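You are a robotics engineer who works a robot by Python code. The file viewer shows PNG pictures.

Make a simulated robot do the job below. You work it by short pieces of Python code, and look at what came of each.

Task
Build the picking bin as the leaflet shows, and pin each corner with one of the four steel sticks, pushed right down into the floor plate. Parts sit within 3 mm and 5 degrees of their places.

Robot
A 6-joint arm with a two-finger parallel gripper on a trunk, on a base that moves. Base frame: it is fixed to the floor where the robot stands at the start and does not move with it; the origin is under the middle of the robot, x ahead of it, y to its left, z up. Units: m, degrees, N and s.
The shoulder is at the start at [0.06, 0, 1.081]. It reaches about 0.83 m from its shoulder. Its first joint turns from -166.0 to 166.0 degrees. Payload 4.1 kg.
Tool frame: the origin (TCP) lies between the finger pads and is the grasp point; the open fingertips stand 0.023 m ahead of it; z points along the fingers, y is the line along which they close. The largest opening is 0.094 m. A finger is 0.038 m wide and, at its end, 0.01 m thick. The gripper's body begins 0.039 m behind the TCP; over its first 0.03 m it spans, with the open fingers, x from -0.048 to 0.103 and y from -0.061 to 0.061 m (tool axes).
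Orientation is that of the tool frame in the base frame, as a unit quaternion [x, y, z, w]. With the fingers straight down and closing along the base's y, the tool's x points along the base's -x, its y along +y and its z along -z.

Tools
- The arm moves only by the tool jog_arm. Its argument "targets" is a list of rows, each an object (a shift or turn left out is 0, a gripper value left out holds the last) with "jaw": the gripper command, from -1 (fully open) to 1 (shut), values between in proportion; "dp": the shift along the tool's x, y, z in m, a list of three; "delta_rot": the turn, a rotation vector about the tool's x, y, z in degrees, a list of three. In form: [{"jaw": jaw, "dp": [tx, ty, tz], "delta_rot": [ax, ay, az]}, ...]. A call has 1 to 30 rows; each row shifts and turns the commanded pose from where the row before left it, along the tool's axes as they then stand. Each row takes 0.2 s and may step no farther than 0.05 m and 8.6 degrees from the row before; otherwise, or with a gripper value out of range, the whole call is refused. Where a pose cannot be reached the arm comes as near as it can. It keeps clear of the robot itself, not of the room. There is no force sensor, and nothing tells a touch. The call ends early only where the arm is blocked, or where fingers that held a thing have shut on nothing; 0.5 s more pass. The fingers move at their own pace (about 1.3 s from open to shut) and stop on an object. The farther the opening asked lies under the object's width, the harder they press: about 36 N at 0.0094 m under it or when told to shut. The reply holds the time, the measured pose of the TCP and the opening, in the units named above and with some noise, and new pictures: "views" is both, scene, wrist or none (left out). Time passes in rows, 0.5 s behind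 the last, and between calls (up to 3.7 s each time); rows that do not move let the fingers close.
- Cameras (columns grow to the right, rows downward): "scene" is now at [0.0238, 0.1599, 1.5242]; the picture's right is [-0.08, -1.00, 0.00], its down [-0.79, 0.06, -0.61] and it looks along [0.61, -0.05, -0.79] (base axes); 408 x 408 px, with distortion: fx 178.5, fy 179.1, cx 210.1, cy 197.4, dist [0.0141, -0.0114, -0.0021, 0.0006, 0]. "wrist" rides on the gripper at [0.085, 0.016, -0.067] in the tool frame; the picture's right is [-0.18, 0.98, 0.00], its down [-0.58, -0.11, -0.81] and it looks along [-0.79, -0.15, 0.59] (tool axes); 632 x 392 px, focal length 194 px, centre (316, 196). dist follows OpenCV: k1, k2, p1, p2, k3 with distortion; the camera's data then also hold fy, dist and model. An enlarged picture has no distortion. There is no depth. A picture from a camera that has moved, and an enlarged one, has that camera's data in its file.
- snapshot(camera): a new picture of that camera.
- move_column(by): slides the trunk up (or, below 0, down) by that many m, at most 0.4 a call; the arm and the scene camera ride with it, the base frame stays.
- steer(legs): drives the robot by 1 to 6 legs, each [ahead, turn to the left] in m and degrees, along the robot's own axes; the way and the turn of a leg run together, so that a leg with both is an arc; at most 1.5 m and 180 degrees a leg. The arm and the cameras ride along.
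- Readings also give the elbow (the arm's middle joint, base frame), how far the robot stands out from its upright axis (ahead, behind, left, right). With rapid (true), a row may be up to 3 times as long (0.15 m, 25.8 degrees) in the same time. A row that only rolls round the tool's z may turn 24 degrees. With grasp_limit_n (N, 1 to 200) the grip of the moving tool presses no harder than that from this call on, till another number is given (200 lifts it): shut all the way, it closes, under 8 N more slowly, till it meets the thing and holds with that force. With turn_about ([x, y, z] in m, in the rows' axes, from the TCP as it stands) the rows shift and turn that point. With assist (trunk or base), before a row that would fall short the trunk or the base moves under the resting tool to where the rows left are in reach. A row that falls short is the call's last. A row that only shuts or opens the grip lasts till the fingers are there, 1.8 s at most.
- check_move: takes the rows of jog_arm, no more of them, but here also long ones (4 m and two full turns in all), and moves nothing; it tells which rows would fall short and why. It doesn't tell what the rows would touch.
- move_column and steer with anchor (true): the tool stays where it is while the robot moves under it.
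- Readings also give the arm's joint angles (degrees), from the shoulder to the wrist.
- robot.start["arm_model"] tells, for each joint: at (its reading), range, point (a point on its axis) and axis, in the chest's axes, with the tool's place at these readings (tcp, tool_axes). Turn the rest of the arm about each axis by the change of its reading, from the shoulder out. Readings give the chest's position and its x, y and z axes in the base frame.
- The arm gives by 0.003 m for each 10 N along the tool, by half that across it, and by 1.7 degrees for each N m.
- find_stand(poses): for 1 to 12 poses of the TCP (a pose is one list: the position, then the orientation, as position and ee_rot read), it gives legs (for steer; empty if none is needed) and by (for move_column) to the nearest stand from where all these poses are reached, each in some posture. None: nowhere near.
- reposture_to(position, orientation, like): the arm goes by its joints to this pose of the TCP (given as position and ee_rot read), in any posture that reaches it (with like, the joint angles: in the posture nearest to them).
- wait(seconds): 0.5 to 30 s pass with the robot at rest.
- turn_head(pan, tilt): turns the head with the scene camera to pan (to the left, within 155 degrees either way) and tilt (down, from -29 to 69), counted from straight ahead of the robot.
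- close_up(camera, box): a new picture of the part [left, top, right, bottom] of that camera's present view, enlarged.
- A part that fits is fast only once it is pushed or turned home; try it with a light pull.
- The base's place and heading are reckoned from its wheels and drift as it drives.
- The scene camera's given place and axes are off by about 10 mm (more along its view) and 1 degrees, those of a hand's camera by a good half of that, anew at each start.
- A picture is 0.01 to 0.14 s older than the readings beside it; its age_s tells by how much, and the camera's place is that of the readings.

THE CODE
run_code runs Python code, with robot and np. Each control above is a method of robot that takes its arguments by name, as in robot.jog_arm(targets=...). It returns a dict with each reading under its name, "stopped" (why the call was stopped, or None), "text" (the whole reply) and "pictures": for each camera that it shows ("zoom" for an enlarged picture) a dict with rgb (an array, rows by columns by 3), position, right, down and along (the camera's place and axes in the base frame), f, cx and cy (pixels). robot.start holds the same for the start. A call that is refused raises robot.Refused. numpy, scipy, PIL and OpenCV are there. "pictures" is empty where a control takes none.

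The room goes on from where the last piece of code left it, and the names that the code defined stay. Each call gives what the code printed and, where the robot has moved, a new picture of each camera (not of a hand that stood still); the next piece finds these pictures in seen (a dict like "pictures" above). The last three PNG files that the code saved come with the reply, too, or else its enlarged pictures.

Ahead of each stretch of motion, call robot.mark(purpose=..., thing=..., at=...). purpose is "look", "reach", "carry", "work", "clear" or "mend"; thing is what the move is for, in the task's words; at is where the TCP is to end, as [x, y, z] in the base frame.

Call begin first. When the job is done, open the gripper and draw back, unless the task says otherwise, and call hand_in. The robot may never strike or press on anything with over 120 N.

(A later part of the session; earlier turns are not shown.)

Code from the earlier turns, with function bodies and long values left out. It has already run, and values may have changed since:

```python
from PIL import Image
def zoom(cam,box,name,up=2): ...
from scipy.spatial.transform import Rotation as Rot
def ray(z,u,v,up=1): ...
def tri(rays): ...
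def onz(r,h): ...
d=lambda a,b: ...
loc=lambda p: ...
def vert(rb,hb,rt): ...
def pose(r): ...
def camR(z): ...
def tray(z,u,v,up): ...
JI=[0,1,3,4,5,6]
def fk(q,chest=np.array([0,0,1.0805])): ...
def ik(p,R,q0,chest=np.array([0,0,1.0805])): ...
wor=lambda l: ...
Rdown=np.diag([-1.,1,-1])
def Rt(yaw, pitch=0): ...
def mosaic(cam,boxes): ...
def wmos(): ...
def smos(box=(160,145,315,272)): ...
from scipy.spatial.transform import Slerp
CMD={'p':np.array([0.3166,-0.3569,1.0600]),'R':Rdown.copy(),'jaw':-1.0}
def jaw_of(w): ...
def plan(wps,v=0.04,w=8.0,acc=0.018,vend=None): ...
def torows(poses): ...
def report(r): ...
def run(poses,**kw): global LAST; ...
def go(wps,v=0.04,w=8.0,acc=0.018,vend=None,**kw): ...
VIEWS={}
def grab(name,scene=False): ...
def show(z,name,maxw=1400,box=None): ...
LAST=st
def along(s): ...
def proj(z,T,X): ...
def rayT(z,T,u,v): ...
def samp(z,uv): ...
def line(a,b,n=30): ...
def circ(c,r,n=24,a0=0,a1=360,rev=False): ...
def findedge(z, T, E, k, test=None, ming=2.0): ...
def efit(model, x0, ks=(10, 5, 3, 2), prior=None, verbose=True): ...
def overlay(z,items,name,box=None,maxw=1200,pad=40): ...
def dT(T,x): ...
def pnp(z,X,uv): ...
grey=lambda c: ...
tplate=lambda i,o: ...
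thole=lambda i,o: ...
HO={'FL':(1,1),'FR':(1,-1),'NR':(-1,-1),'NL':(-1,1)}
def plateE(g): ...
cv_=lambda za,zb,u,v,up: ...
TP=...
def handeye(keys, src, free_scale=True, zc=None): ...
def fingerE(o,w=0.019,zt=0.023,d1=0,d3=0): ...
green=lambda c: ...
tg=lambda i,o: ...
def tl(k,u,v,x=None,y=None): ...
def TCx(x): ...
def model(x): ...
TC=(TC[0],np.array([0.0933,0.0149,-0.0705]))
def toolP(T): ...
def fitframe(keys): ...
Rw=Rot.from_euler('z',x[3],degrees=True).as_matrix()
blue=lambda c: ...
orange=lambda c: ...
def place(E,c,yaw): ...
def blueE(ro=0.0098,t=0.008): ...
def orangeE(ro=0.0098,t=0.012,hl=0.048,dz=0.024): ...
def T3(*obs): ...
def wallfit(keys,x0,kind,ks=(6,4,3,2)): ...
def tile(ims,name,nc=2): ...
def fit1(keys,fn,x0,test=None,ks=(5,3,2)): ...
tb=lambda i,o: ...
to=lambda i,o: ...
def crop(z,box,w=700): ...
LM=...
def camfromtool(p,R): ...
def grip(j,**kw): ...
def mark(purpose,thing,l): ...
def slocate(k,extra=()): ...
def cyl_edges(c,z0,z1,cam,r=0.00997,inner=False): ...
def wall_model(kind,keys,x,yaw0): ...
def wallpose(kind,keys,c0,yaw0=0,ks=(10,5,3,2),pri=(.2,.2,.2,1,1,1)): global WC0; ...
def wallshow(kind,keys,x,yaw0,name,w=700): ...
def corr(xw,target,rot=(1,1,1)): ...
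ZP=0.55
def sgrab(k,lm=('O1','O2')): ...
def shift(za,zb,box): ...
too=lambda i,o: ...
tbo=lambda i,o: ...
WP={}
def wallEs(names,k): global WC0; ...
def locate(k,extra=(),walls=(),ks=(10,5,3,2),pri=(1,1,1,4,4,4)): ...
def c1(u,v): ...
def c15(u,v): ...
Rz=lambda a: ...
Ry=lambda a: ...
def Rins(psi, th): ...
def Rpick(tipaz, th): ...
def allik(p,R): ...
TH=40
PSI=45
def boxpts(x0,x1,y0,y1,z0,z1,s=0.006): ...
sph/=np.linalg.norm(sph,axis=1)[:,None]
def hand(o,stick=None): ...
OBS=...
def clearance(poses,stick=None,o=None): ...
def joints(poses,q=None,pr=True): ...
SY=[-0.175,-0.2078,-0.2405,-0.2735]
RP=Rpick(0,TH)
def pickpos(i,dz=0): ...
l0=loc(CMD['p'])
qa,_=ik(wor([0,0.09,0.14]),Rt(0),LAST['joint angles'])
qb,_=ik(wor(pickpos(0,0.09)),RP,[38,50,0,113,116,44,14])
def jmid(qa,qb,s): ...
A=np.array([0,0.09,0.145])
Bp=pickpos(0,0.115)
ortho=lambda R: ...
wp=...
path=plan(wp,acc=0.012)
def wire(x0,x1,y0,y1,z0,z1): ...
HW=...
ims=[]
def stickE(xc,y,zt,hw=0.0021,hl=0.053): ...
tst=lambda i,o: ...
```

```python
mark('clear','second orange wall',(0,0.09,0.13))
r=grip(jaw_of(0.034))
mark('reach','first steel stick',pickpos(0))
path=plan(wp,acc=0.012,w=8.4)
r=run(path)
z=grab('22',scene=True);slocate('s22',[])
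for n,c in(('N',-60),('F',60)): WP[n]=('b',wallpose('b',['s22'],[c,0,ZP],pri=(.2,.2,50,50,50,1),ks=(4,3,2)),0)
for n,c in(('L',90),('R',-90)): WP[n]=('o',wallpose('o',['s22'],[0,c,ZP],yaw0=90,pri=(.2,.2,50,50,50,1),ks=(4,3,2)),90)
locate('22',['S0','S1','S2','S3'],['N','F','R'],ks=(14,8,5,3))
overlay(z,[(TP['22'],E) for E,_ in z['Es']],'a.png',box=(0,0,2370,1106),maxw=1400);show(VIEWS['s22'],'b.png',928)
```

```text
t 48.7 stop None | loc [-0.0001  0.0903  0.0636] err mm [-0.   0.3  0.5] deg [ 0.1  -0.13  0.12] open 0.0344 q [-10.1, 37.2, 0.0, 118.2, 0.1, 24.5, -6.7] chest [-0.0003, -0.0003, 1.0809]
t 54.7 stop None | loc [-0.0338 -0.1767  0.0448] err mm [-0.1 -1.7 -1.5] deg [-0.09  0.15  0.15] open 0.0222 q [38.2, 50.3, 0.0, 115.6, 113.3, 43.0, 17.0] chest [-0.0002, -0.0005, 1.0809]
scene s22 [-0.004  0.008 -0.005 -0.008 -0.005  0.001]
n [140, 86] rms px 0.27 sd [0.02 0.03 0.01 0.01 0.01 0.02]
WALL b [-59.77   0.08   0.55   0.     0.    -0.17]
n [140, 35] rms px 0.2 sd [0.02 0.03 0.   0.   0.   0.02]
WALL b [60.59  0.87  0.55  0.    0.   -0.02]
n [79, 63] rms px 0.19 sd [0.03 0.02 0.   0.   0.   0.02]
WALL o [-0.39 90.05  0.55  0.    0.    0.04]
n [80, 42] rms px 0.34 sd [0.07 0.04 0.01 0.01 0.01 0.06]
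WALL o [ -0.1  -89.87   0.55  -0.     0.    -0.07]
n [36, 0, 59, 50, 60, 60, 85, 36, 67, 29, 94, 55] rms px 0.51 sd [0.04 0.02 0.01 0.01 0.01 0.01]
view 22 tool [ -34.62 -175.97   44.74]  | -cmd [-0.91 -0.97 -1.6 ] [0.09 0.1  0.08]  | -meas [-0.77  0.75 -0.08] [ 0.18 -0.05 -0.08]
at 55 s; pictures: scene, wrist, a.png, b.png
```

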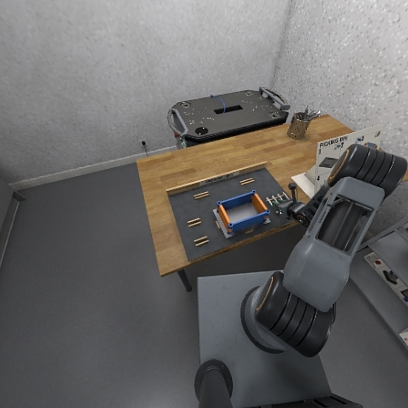

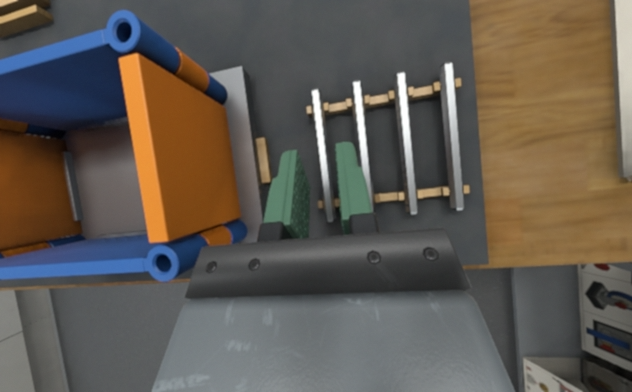

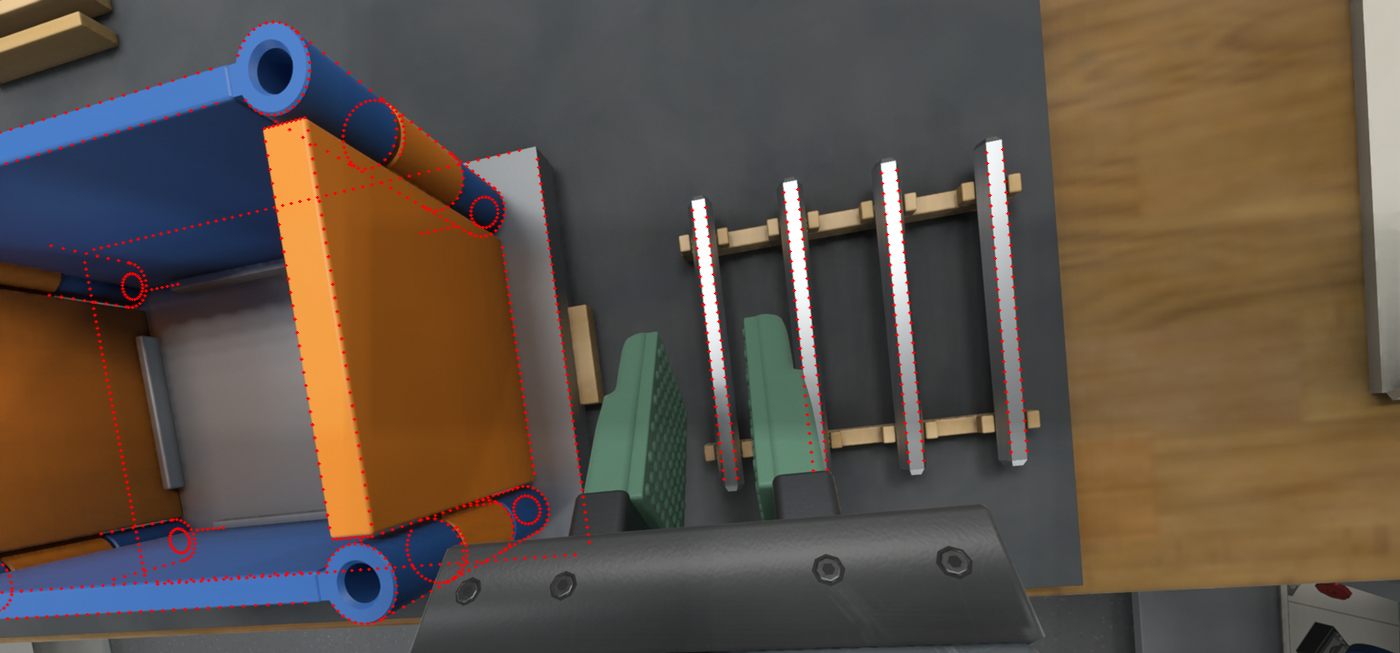

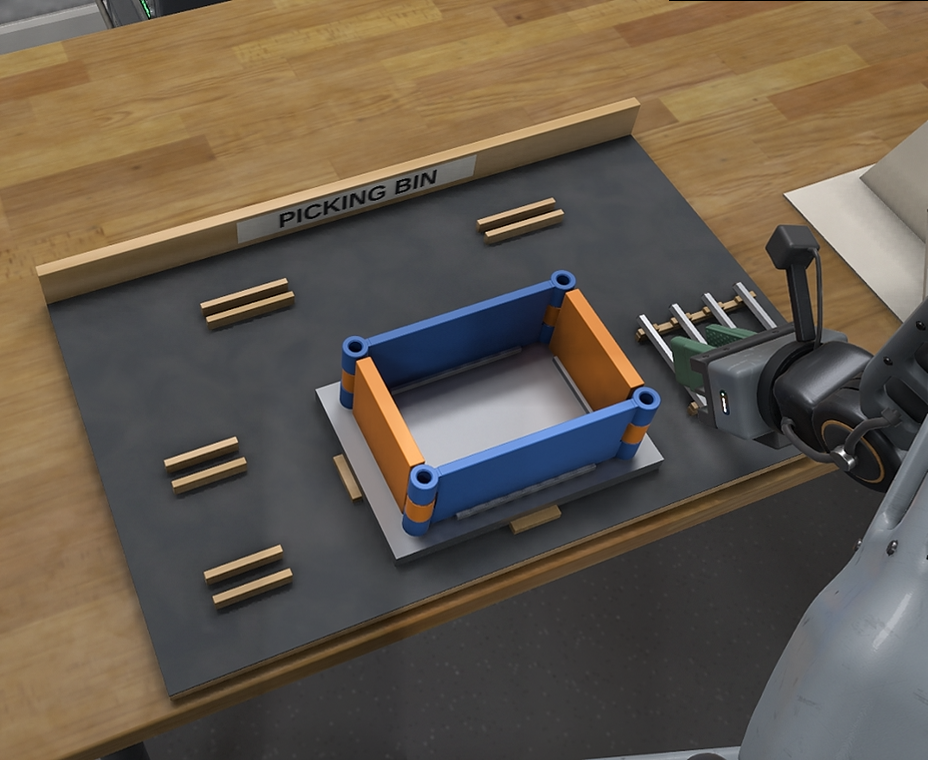

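```python
r=go([dict(p=wor(pickpos(0)+[0.0006,0.0005,0.0006]))],v=0.012,acc=0.006)
z=grab('23')
pT,RT=locate('23',['S0','S1','S2','S3'],['N','F','R'],ks=(14,8,5,3))
print('low corner',(pT+RT@[-0.019,0,0.023])*1000)
overlay(z,[(TP['23'],E) for E,_ in z['Es']],'a.png',box=(800,100,1900,1000),maxw=800);
```

```text
t 55.7 stop None | loc [-0.0338 -0.1746  0.018 ] err mm [-0.7 -0.2 -0.9] deg [-0.09  0.15  0.15] open 0.0222 q [37.9, 54.9, 0.0, 113.5, 116.0, 44.0, 13.6] chest [-0.0003, -0.0005, 1.0809]
n [39, 3, 60, 58, 60, 60, 26, 33, 4, 18, 98, 55] rms px 0.6 sd [0.04 0.03 0.01 0.01 0.01 0.01]
view 23 tool [ -33.77 -174.16   18.19]  | -cmd [-0.67  0.31 -0.75] [0.04 0.08 0.06]  | -meas [0.08 0.48 0.17] [ 0.12 -0.07 -0.1 ]
low corner [ -28.4041 -174.1362  -11.1605]
at 56 s; pictures: scene, wrist, a.png
```

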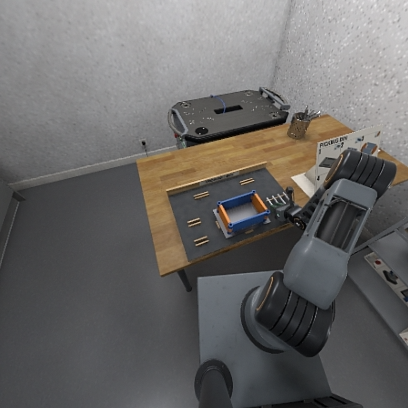

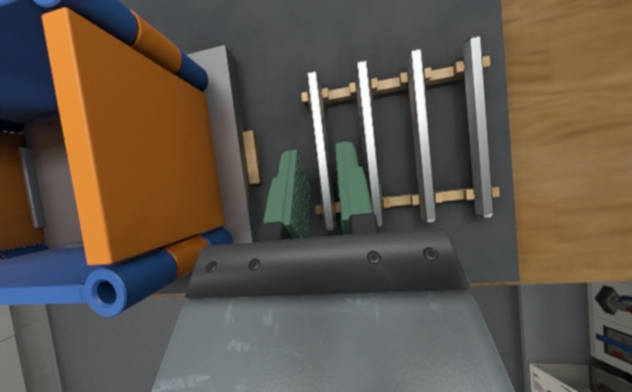

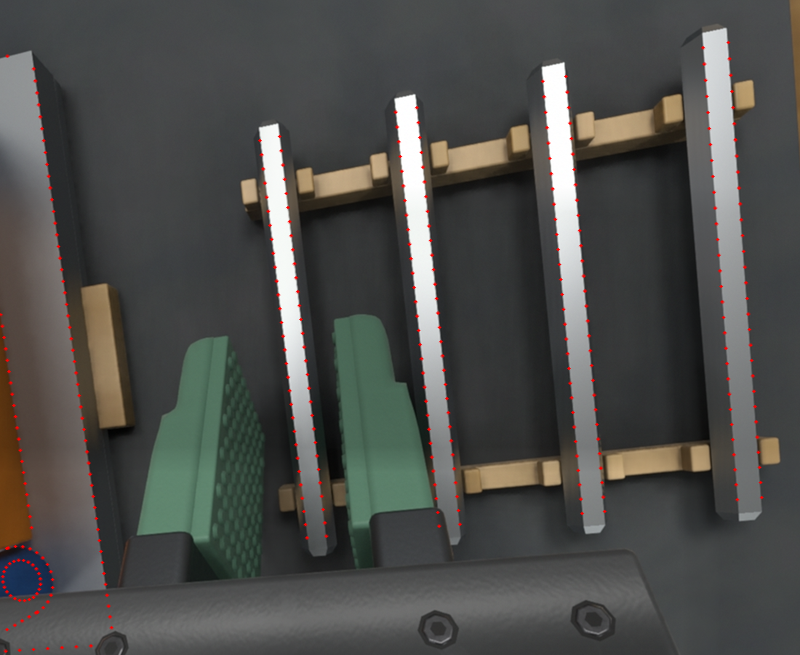

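```python
r=grip(1.0)
z=grab('24')
pT,RT=locate('24',['S1','S2','S3'],['N','F','R'],ks=(14,8,5,3))
ZS=-0.0026
def inhand(pT,RT):
    a=RT.T@(np.array([-0.060,pT[1],ZS])-pT);b=RT.T@(np.array([0.050,pT[1],ZS])-pT);a[1]=0;b[1]=0;return a,b
STK=inhand(pT,RT);print(STK)
def hexE(a,b,roll=0,r=0.00462,n=25,ends=True):
    u=(b-a)/np.linalg.norm(b-a);e1=np.array([0,1.,0]);e1=e1-u*(u@e1);e1/=np.linalg.norm(e1);e2=np.cross(e1,u)
    dirs=[np.cos(np.radians(roll+60*i))*e1+np.sin(np.radians(roll+60*i))*e2 for i in range(6)]
    L=[line(a+u*0.002+r*dd,b-u*0.002+r*dd,n) for dd in dirs[:4]]
    if ends: L+=[line(b-u*0.002+r*dirs[i],b-u*0.002+r*dirs[i+1],4) for i in range(3)]+[line(a+u*0.002+r*dirs[i],a+u*0.002+r*dirs[i+1],4) for i in range(3)]
    return np.concatenate(L)
tile([overlay(z,[(TC,hexE(*STK))],None,box=(1050,230,1350,900),maxw=900),crop(z,(1050,230,1350,900),900)],'a.png')
```

```text
t 56.7 stop None | loc [-0.0339 -0.1749  0.018 ] err mm [-0.8 -0.5 -0.9] deg [-0.09  0.15  0.15] open 0.0079 q [37.9, 54.9, 0.0, 113.5, 116.0, 44.0, 13.6] chest [-0.0003, -0.0005, 1.0809]
n [39, 3, 60, 60, 60, 26, 30, 4, 19, 96, 55] rms px 0.62 sd [0.05 0.04 0.01 0.01 0.01 0.01]
view 24 tool [ -33.77 -174.42   18.24]  | -cmd [-0.67  0.05 -0.69] [0.04 0.08 0.02]  | -meas [0.16 0.5  0.23] [ 0.12 -0.06 -0.13]
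(array([-0.0328,  0.    , -0.0066]), array([0.038 , 0.    , 0.0775]))
at 57 s; pictures: scene, wrist, a.png
```

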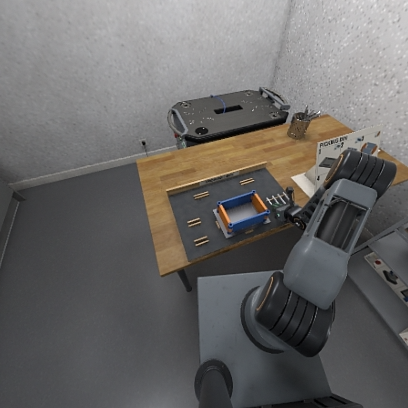

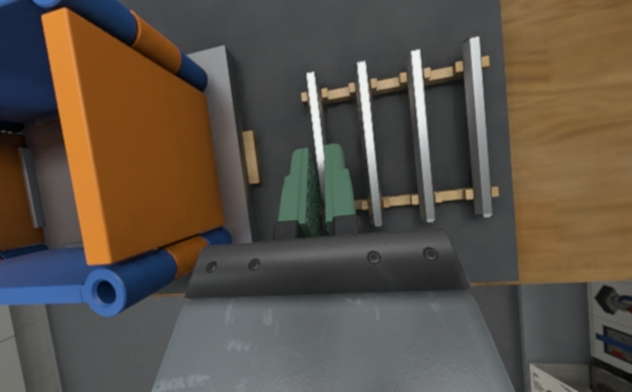

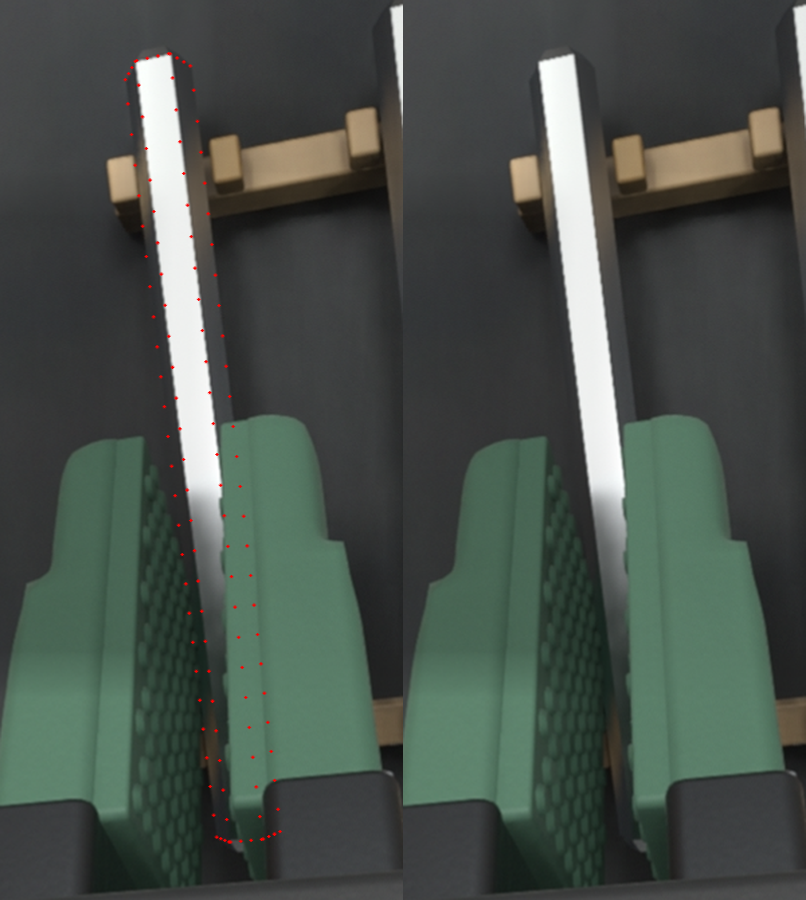

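```python
def holepos(n):
    sx,sy=HO[n];x=WP['F' if sx>0 else 'N'][1];return x[:3]/1000+Rz(x[5])@np.array([0,sy*0.09,0.073])
def Rins2(stk,psi=PSI):
    R=Rins(psi,TH);u=R@(stk[1]-stk[0]);u/=np.linalg.norm(u);ax=np.cross(u,[0,0,-1.]);return Rot.from_rotvec(ax).as_matrix()@R
def carry_path(n,stk,hover=0.007,zc=0.195):
    RI=Rins2(stk);ph=holepos(n)+[0,0,hover]-Rw.T@RI@stk[1]
    l0=loc(CMD['p']);A=np.array([l0[0],l0[1],zc-0.035]);Bq=np.array([ph[0],ph[1],zc])
    qa,_=ik(wor(A),CMD['R'],LAST['joint angles']);qb,_=ik(wor(Bq),RI,[-10,40,0,90,-30,80,145])
    wp=[dict(p=wor(l0+[0,0,0.025]),v=0.015),dict(p=wor(A),R=ortho(jmid(qa,qb,0.15)),blend=0.04)]+[dict(p=wor(A+(Bq-A)*s+[0,0,0.035*(1-s)]),R=ortho(jmid(qa,qb,0.15+0.85*s)),blend=0.03) for s in(0.33,0.67)]+[dict(p=wor(Bq),R=RI,blend=0.015),dict(p=wor(ph),v=0.012)]
    return plan(wp,acc=0.012,w=8.4),ph
path,ph=carry_path('FL',STK);joints(path);clearance(path,STK);print(robot.check_move(targets=torows(path[:30]))['text'])
Image.new('RGB',(8,8)).save('a.png')
```

```text
[[38, 55, 114, 116, 44, 14], [38, 51, 116, 114, 43, 17], [39, 44, 114, 93, 44, 34], [39, 36, 109, 67, 53, 57], [33, 35, 103, 49, 61, 72], [26, 37, 97, 38, 71, 82], [17, 36, 93, 25, 72, 95], [7, 39, 88, 12, 78, 107], [-3, 40, 85, 1, 81, 119], [-12, 41, 84, -11, 81, 134], [-20, 45, 80, -21, 86, 145], [-22, 47, 79, -24, 87, 149], [-22, 49, 79, -24, 85, 150]]
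rows 24 max step [ 4.9  4.4  3.6 14.5  5.4 12.5] end [-22.  49.  79. -24.  85. 150.]
clear: [(('stick', 'kFL'), np.float64(6.9), 24), (('fing', 'mat'), np.float64(7.7), 1), (('body', 'kNR'), np.float64(11.5), 2), (('stick', 'L'), np.float64(12.7), 24), (('stick', 'F'), np.float64(12.9), 24), (('body', 'R'), np.float64(15.5), 1), (('stick', 'mat'), np.float64(16.1), 1)]
every row is in reach
at 57 s; pictures: scene, wrist, a.png
```

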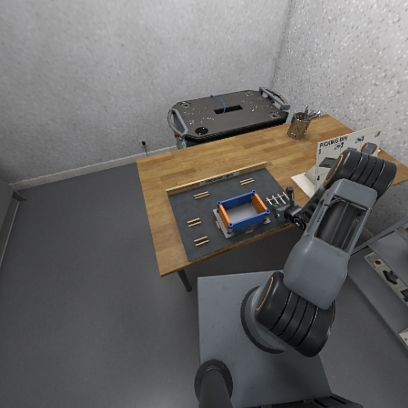

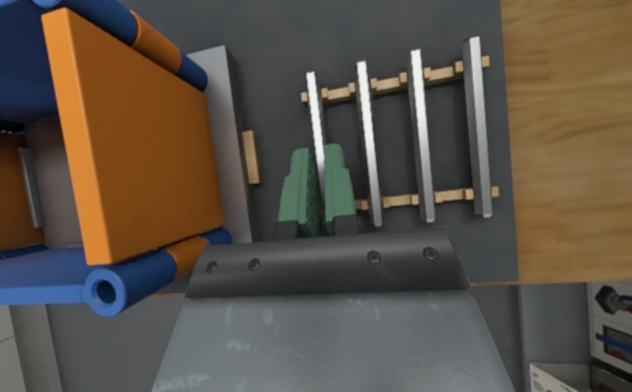

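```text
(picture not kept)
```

```python
mark('carry','first steel stick',ph-[0,0,0.059])
r=run(path)
z=grab('25',scene=True);slocate('s25',[])
pT,RT=locate('25',[],['N','F','R','L'],ks=(14,8,5,3))
def stickstate(pT,RT,stk,n):
    a=pT+RT@stk[0];b=pT+RT@stk[1];u=(a-b)/np.linalg.norm(a-b)
    print('tip-hole',((b-holepos(n))*1000).round(2),'top-hole',((a-holepos(n))*1000).round(2));return a,b
a,b=stickstate(pT,RT,STK,'FL')
def stickshow(k,pT,RT,stk,name='a.png'):
    z=VIEWS[k];Eh=hexE(*stk);Ew=Eh@RT.T+pT
    ims=[overlay(z,[(TC,Eh)]+[(TP[k],E) for E,_ in z['Es'][2:]],None,box=(930,120,1330,620),maxw=750)]
    if 's'+k in VIEWS:
        u,v=proj(VIEWS['s'+k],TP['s'+k],pT+RT@(stk[0]*0.3+stk[1]*0.7))
        ims.append(overlay(VIEWS['s'+k],[(TP['s'+k],np.linspace(stk[0],stk[1],12)@RT.T+pT)],None,box=(u-70,v-90,u+70,v+90),maxw=750))
    tile(ims,name)
stickshow('25',pT,RT,STK)
```

```text
t 61.9 stop None | loc [0.0746 0.1065 0.1643] err mm [-0.8  0.9 -0. ] deg [-0.01  0.11  0.16] open 0.0079 q [-22.1, 49.3, 0.0, 79.1, -24.3, 85.1, 149.8] chest [-0.0002, -0.0003, 1.0809]
scene s25 [-0.007  0.005 -0.006 -0.009  0.     0.007]
n [50, 0, 126, 29, 140, 58, 79, 20, 60, 39] rms px 0.46 sd [0.04 0.03 0.04 0.01 0.01 0.01]
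view 25 tool [ 75.61 106.26 164.83]  | -cmd [0.25 0.66 0.51] [ 0.11 -0.02 -0.09]  | -meas [ 1.04 -0.21  0.51] [ 0.12 -0.12 -0.26]
tip-hole [0.26 0.84 7.47] top-hole [  0.22   0.63 117.47]
at 62 s; pictures: scene, wrist, a.png
```

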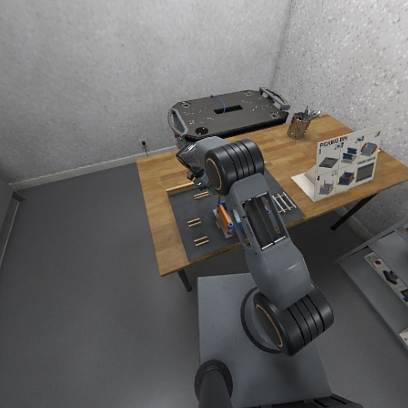

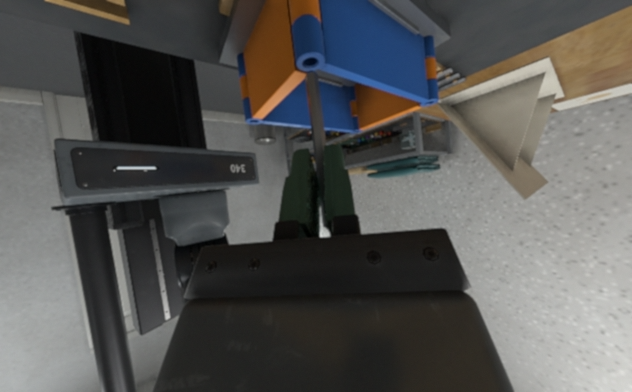

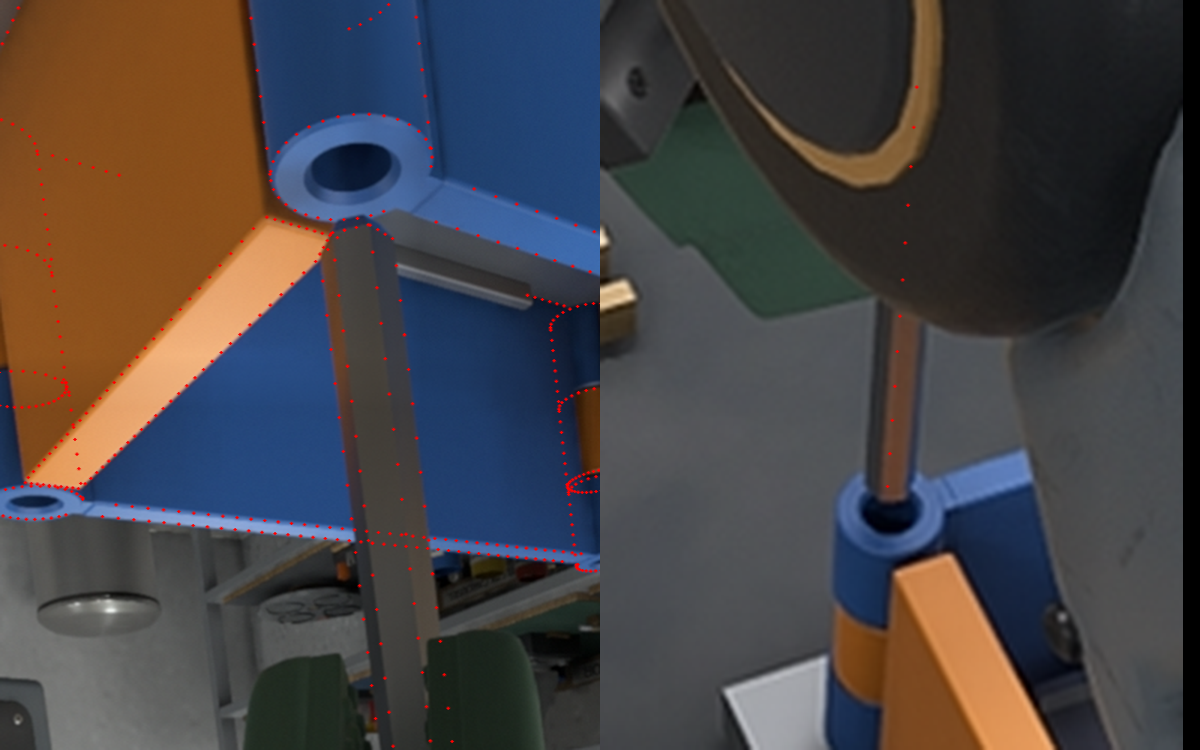

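```python
def zerr(r): return (loc(pose(r)[0])-loc(CMD['p']))[2]*1000
def insert(n,b,depth=0.052):
    l0=loc(CMD['p']);hp=holepos(n);nom=np.array([HO[n][0]*0.06,HO[n][1]*0.09,hp[2]]);e0=zerr(LAST)
    at=lambda dep,s:wor(l0+(hp+(nom-hp)*s-[0,0,dep])-b)
    r=go([dict(p=at(-0.003,0),blend=0.001),dict(p=at(0.007,0.1))],v=0.004,acc=0.004)
    if r['stopped'] or zerr(r)-e0>2.5: print('HELD UP');return False
    r=go([dict(p=at(0.032,0.7))],v=0.008,acc=0.005)
    if r['stopped'] or zerr(r)-e0>2.5: print('HELD UP');return False
    r=go([dict(p=at(depth,0.9))],v=0.008,acc=0.005)
    if r['stopped'] or zerr(r)-e0>2.5: print('HELD UP');return False
    return True
ok=insert('FL',b)
z=grab('26',scene=True);slocate('s26',[])
pT,RT=locate('26',[],['N','F','R','L'],ks=(14,8,5,3))
a,b=stickstate(pT,RT,STK,'FL')
tile([overlay(z,[(TC,hexE(*STK))]+[(TP['26'],E) for E,_ in z['Es'][2:]],None,box=(800,100,1700,900),maxw=800),crop(VIEWS['s26'],(270,220,470,440),600)],'a.png')
```

```text
t 63.2 stop None | loc [0.0744 0.1051 0.1496] err mm [-0.7  0.4 -0.2] deg [-0.01  0.11  0.16] open 0.0079 q [-22.0, 50.8, 0.0, 79.1, -24.4, 83.6, 150.3] chest [-0.0002, -0.0003, 1.0809]
t 64.4 stop None | loc [0.0741 0.1048 0.1247] err mm [-0.6  0.6 -0.1] deg [-0.01  0.11  0.16] open 0.0079 q [-21.9, 53.8, 0.0, 78.7, -24.6, 81.3, 151.3] chest [-0.0002, -0.0003, 1.0809]
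t 65.6 stop None | loc [0.0743 0.1045 0.1059] err mm [-0.3  0.5  1.1] deg [-0.01  0.11  0.16] open 0.0079 q [-21.9, 56.0, 0.0, 78.1, -24.7, 79.7, 152.0] chest [-0.0003, -0.0003, 1.0809]
scene s26 [-0.    -0.01  -0.01  -0.008  0.009  0.003]
n [67, 0, 69, 34, 102, 69, 78, 15, 28, 55] rms px 0.56 sd [0.04 0.03 0.04 0.01 0.01 0.01]
view 26 tool [ 74.39 104.46 105.21]  | -cmd [-0.15  0.48  0.36] [0.1  0.01 0.05]  | -meas [ 0.11 -0.01 -0.7 ] [ 0.11 -0.09 -0.11]
tip-hole [ -0.97  -1.   -52.13] top-hole [-0.94 -1.2  57.87]
at 66 s; pictures: scene, wrist, a.png
```

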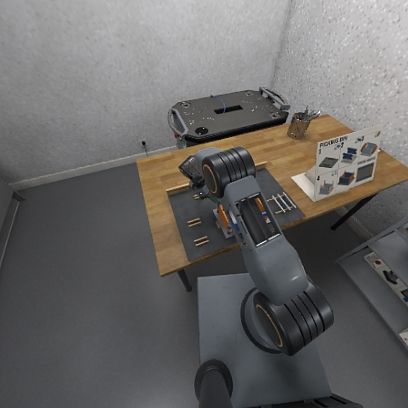

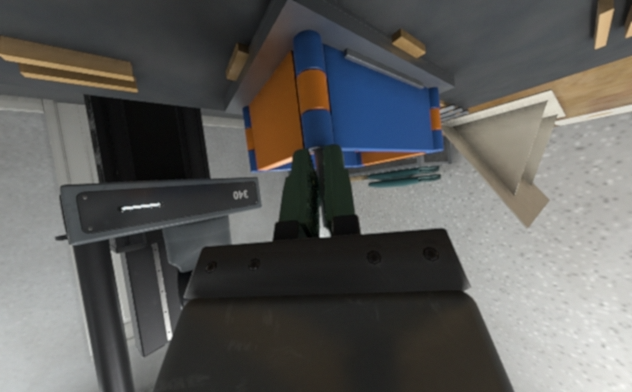

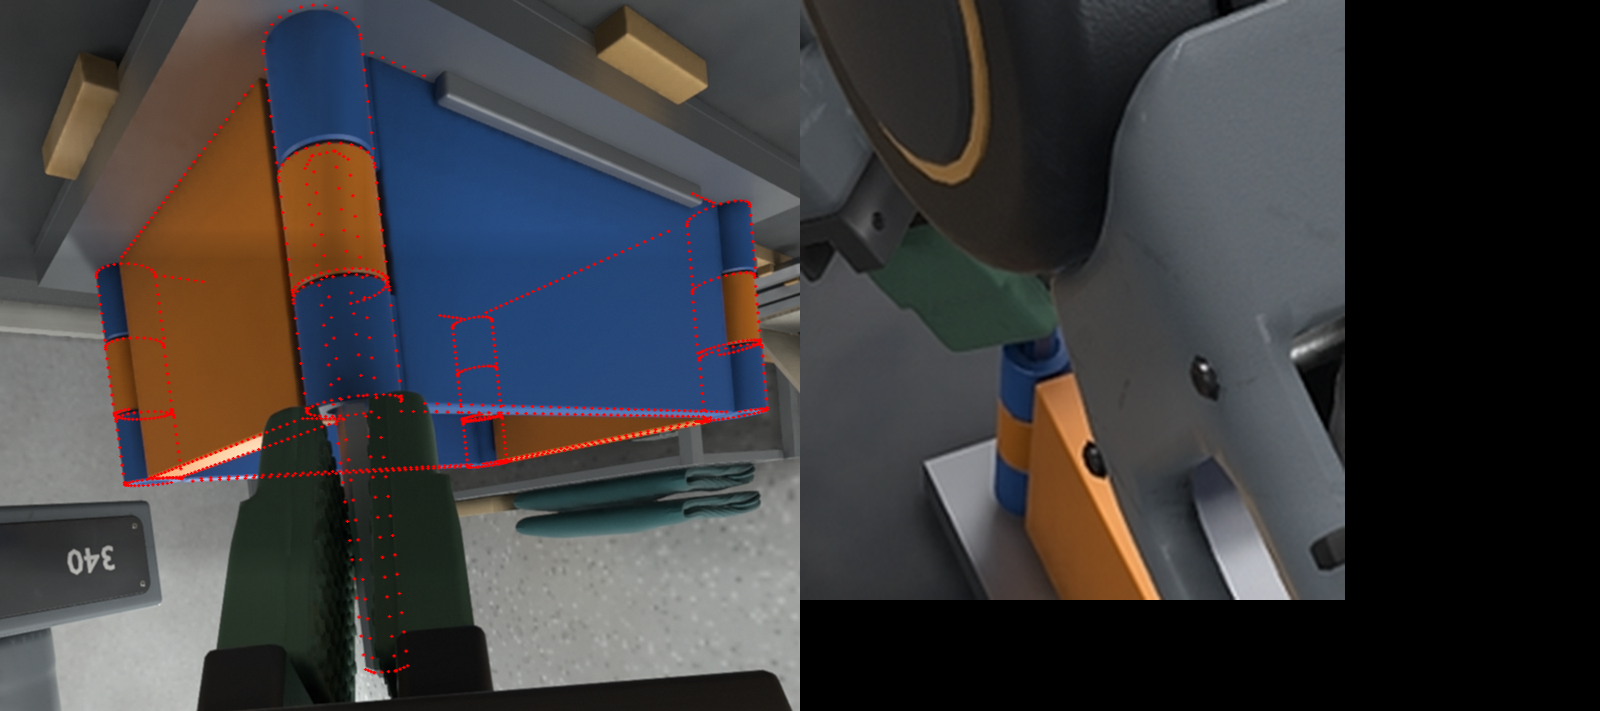

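```python
r=grip(jaw_of(0.02))
z=grab('27',scene=True)
pT,RT=locate('27',[],['N','F','R','L'],ks=(14,8,5,3))
def ruler(n,z0=0.09,z1=0.135): return np.array([[HO[n][0]*0.06,HO[n][1]*0.09,h] for h in np.arange(z0,z1+1e-6,0.005)])
def rulershow(k,n,box=None,w=700):
    uv=proj(VIEWS[k],TP[k],ruler(n));c=uv.mean(0);hh=max(60,np.ptp(uv,axis=0).max()*0.9)
    return overlay(VIEWS[k],[(TP[k],ruler(n))],None,box=box or (c[0]-hh,c[1]-hh,c[0]+hh,c[1]+hh),maxw=w)
gam=lambda im,g=0.6:(255*(im/255.)**g).astype(np.uint8)
tile([gam(rulershow('27','FL'))],'a.png',1)
```

```text
t 66.3 stop None | loc [0.0746 0.1047 0.1056] err mm [0.  0.7 0.8] deg [-0.01  0.11  0.16] open 0.0199 q [-21.9, 56.1, 0.0, 78.0, -24.7, 79.7, 152.0] chest [-0.0003, -0.0003, 1.0809]
n [67, 0, 64, 31, 99, 70, 79, 15, 31, 50] rms px 0.54 sd [0.04 0.03 0.05 0.01 0.01 0.01]
view 27 tool [ 74.59 104.63 104.86]  | -cmd [0.05 0.65 0.01] [ 0.11 -0.02  0.06]  | -meas [ 0.03 -0.07 -0.76] [ 0.12 -0.13 -0.1 ]
at 66 s; pictures: scene, wrist, a.png
```

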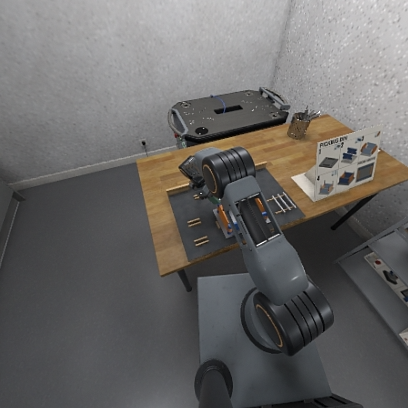

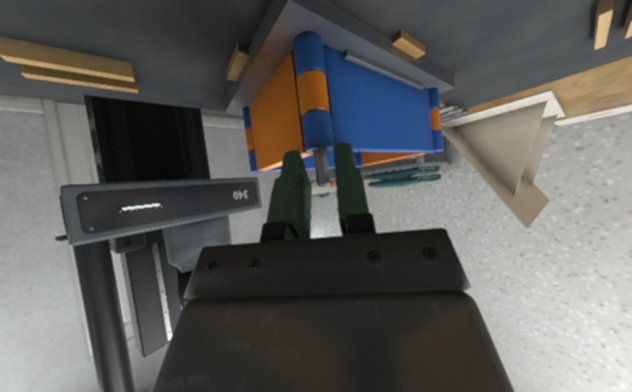

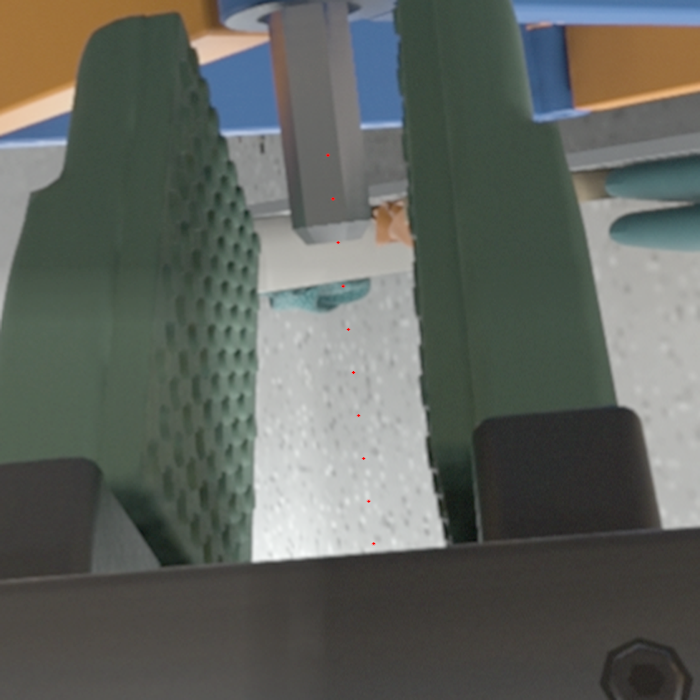

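```python
ims=[]
for k,n in(('1','NR'),('2','FR'),('s0','NL')):
    c=np.array([HO[n][0]*0.06,HO[n][1]*0.09,0]);u,v=proj(VIEWS[k],TP[k],c);hh=np.ptp(proj(VIEWS[k],TP[k],circ(c,0.006)[:,0]),axis=0).max()*0.8
    box=[int(t) for t in(u-hh,v-hh,u+hh,v+hh)]
    ims.append(gam(crop(VIEWS[k],box,400)))
    for dep in(-0.010,-0.0135): ims.append(gam(overlay(VIEWS[k],[(TP[k],circ(c+[0,0,dep],0.005,60))],None,box=box,maxw=400)))
tile(ims,'a.png',3)
```

```text
at 66 s; pictures: a.png
```

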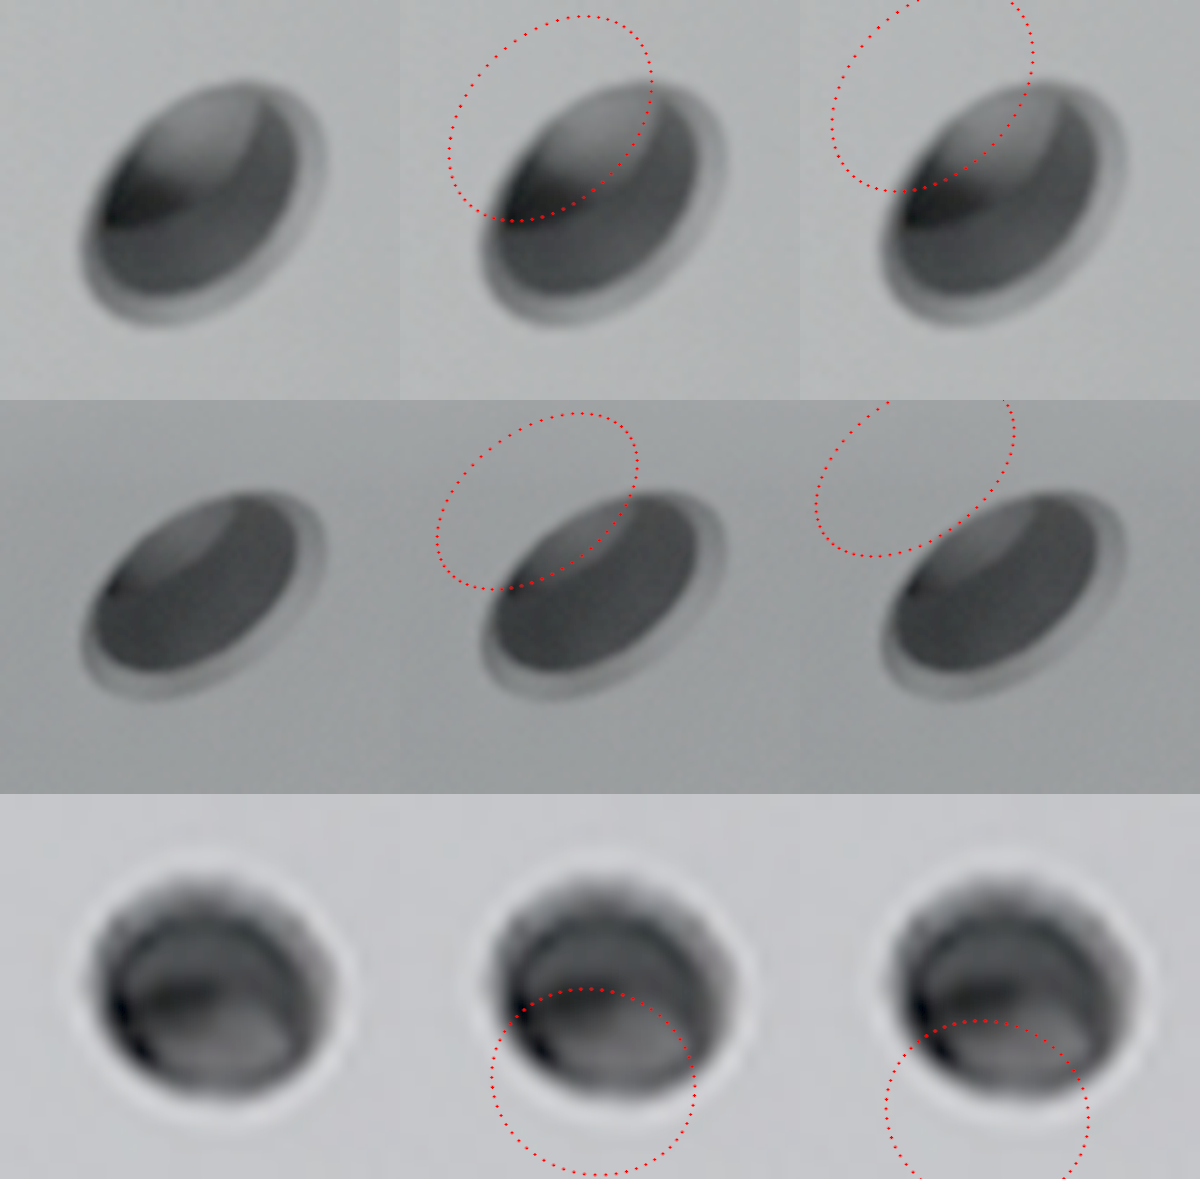

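```python
UP=np.array([np.cos(np.radians(PSI)),np.sin(np.radians(PSI)),0])
l0=loc(CMD['p']);lg=l0-UP*0.010+[0,0,0.002]
mark('work','first steel stick',lg)
r=go([dict(p=wor(lg))],v=0.008,acc=0.008)
r=grip(1.0)
z=grab('28');pT,RT=locate('28',[],['N','F','R','L'],ks=(14,8,5,3))
r=go([dict(p=wor(lg-UP*0.0012-[0,0,0.005]))],v=0.002,acc=0.004)
z=grab('29');pT,RT=locate('29',[],['N','F','R','L'],ks=(14,8,5,3))
tile([gam(rulershow(k,'FL',box=(1050,450,1350,750),w=550)) for k in('28','29')],'a.png')
```

```text
t 67.1 stop None | loc [0.0664 0.0961 0.1071] err mm [-1.  -0.8  0.3] deg [0.13 0.03 0.15] open 0.0199 q [-21.1, 54.5, 0.0, 80.8, -25.3, 78.4, 152.0] chest [-0.0004, -0.0004, 1.0809]
t 67.8 stop None | loc [0.0665 0.0962 0.107 ] err mm [-1.  -0.7  0.2] deg [0.13 0.03 0.15] open 0.0079 q [-21.1, 54.5, 0.0, 80.8, -25.3, 78.4, 152.0] chest [-0.0003, -0.0003, 1.0809]
n [64, 0, 74, 26, 112, 72, 80, 13, 41, 49] rms px 0.55 sd [0.04 0.03 0.04 0.01 0.01 0.01]
view 28 tool [ 66.79  96.78 106.9 ]  | -cmd [-0.68 -0.13  0.05] [ 0.11 -0.08  0.07]  | -meas [ 0.32  0.62 -0.12] [-0.02 -0.11 -0.09]
t 68.6 stop None | loc [0.0661 0.0964 0.1069] err mm [-0.5  0.3  5.1] deg [ 0.05 -0.1   0.21] open 0.0079 q [-21.2, 54.6, 0.0, 80.7, -25.3, 78.4, 152.2] chest [0.0, 0.0007, 1.0806]
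n [62, 0, 73, 28, 112, 70, 82, 13, 44, 53] rms px 0.57 sd [0.04 0.03 0.04 0.01 0.01 0.01]
view 29 tool [ 66.53  96.96 106.81]  | -cmd [-0.1   0.9   4.96] [ 0.03 -0.19  0.07]  | -meas [ 0.41  0.58 -0.11] [-0.01 -0.09 -0.14]
at 69 s; pictures: scene, wrist, a.png
```

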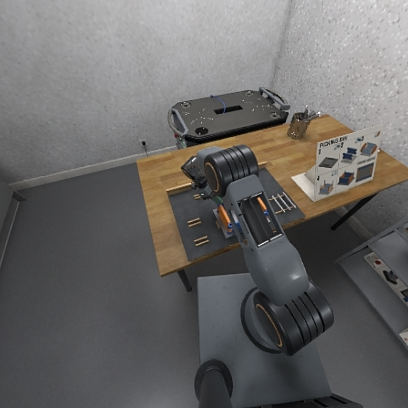

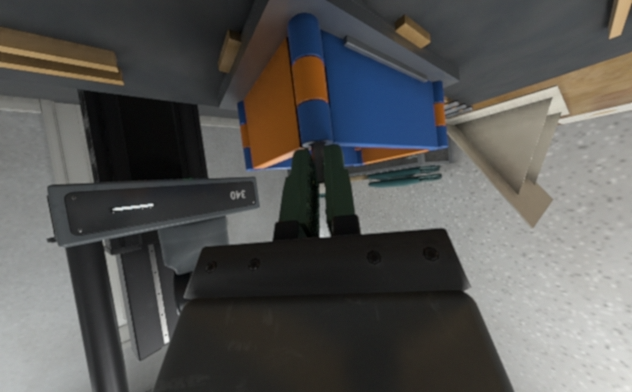

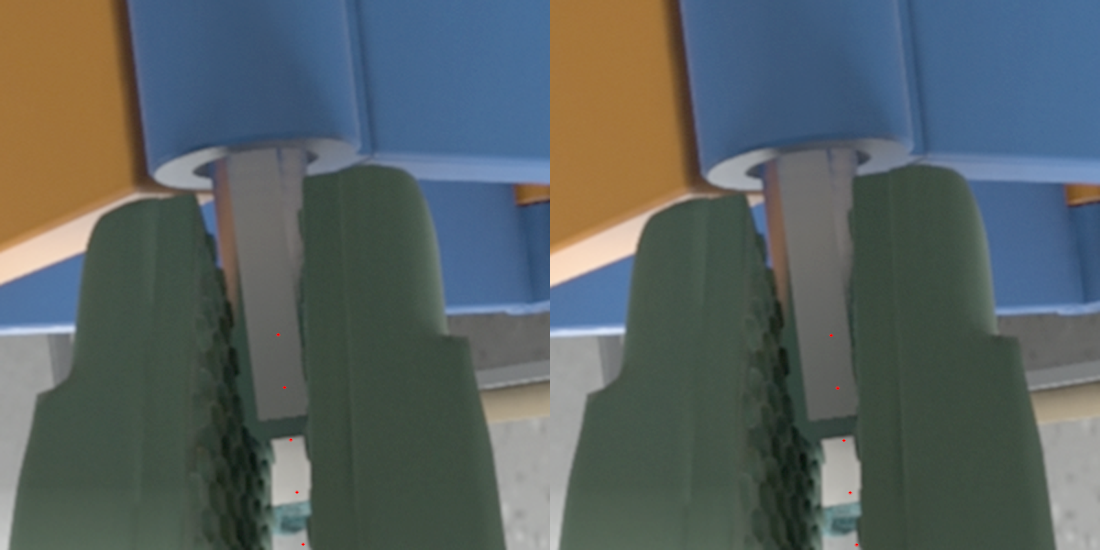

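```python
r=go([dict(p=wor(lg+[0,0,0.0025]))],v=0.003,acc=0.004)
z=grab('30');pT,RT=locate('30',[],['N','F','R','L'],ks=(14,8,5,3))
tile([gam(rulershow(k,'FL',box=(1050,450,1350,750),w=450)) for k in('30',)],'a.png',1)
```

```text
t 69.5 stop None | loc [0.0666 0.0974 0.1078] err mm [-0.9  0.5 -1.5] deg [ 0.19 -0.07  0.26] open 0.0079 q [-21.2, 54.3, 0.0, 80.9, -25.2, 78.6, 152.0] chest [0.0004, -0.0004, 1.0801]
n [61, 0, 76, 30, 116, 69, 82, 13, 45, 58] rms px 0.57 sd [0.04 0.03 0.04 0.01 0.01 0.01]
view 30 tool [ 66.64  97.   108.64]  | -cmd [-0.83  0.09 -0.71] [ 0.11 -0.08  0.05]  | -meas [ 0.02 -0.37  0.82] [-0.08 -0.01 -0.22]
at 70 s; pictures: scene, wrist, a.png
```

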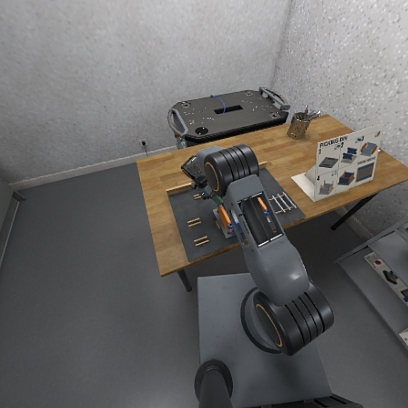

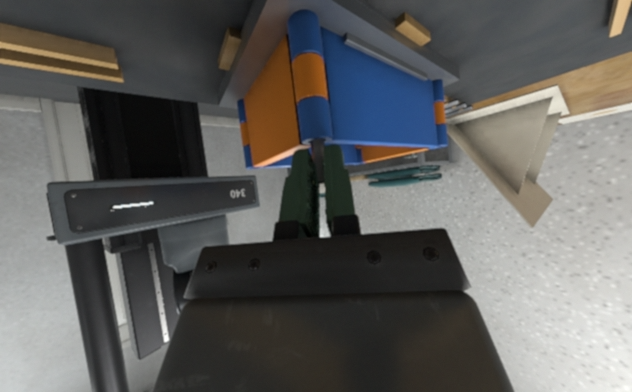

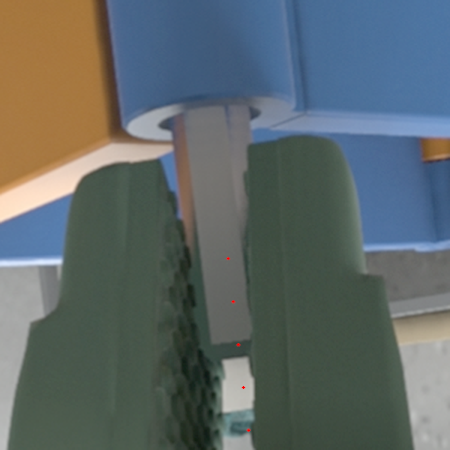

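```python
r=go([dict(p=wor(lg)),dict(p=wor(lg-UP*0.0015-[0,0,0.0105]))],v=0.003,acc=0.004)
z=grab('31');pT,RT=locate('31',[],['N','F','R','L'],ks=(14,8,5,3))
tile([gam(rulershow(k,'FL',box=(1050,450,1350,750),w=450)) for k in('31',)],'a.png',1)
```

```text
t 70.9 stop None | loc [0.0679 0.097  0.1056] err mm [1.5 1.1 9.3] deg [-0.29  0.19  0.18] open 0.0079 q [-21.3, 55.3, 0.0, 79.8, -25.4, 78.9, 152.2] chest [-0.002, -0.0002, 1.0813]
n [63, 0, 72, 27, 109, 73, 78, 14, 33, 53] rms px 0.6 sd [0.04 0.03 0.05 0.01 0.01 0.01]
view 31 tool [ 67.52  98.07 105.88]  | -cmd [1.11 2.22 9.53] [-0.2  -0.04  0.12]  | -meas [-0.34  1.07  0.26] [ 0.09 -0.23 -0.06]
at 71 s; pictures: scene, wrist, a.png
```

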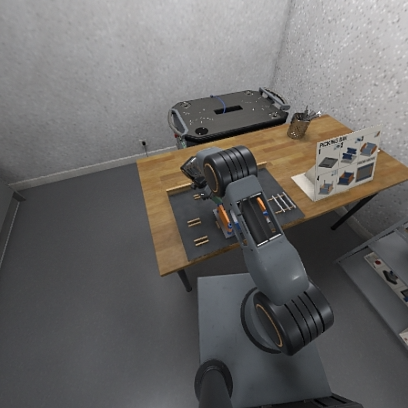

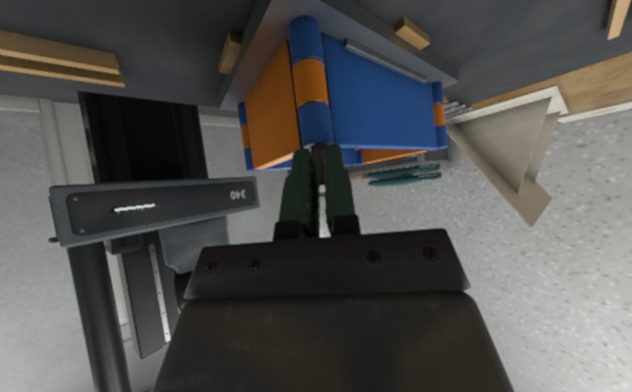

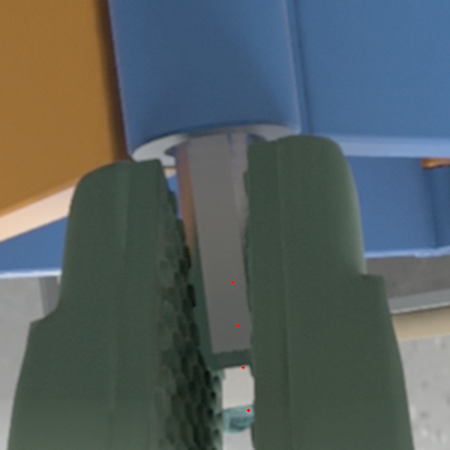

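```python
r=go([dict(p=wor(lg+[0.0003,0.0003,0.0013]))],v=0.004,acc=0.004)
z=grab('32');pT,RT=locate('32',[],['N','F','R','L'],ks=(14,8,5,3))
tile([gam(rulershow(k,'FL',box=(1050,450,1350,750),w=450)) for k in('32',)],'a.png',1)
```

```text
t 72.0 stop None | loc [0.0676 0.098  0.1074] err mm [-0.2  0.8 -0.7] deg [-0.04  0.1   0.07] open 0.0079 q [-21.3, 54.5, 0.0, 80.7, -25.2, 78.6, 152.1] chest [0.0001, 0.0002, 1.0797]
n [62, 0, 75, 29, 117, 74, 81, 13, 44, 57] rms px 0.6 sd [0.04 0.03 0.05 0.01 0.01 0.01]
view 32 tool [ 67.11  97.76 108.03]  | -cmd [-0.66  0.55 -0.12] [ 0.1  -0.11  0.08]  | -meas [-0.44 -0.28  0.62] [ 0.15 -0.21  0.01]
at 72 s; pictures: scene, wrist, a.png
```

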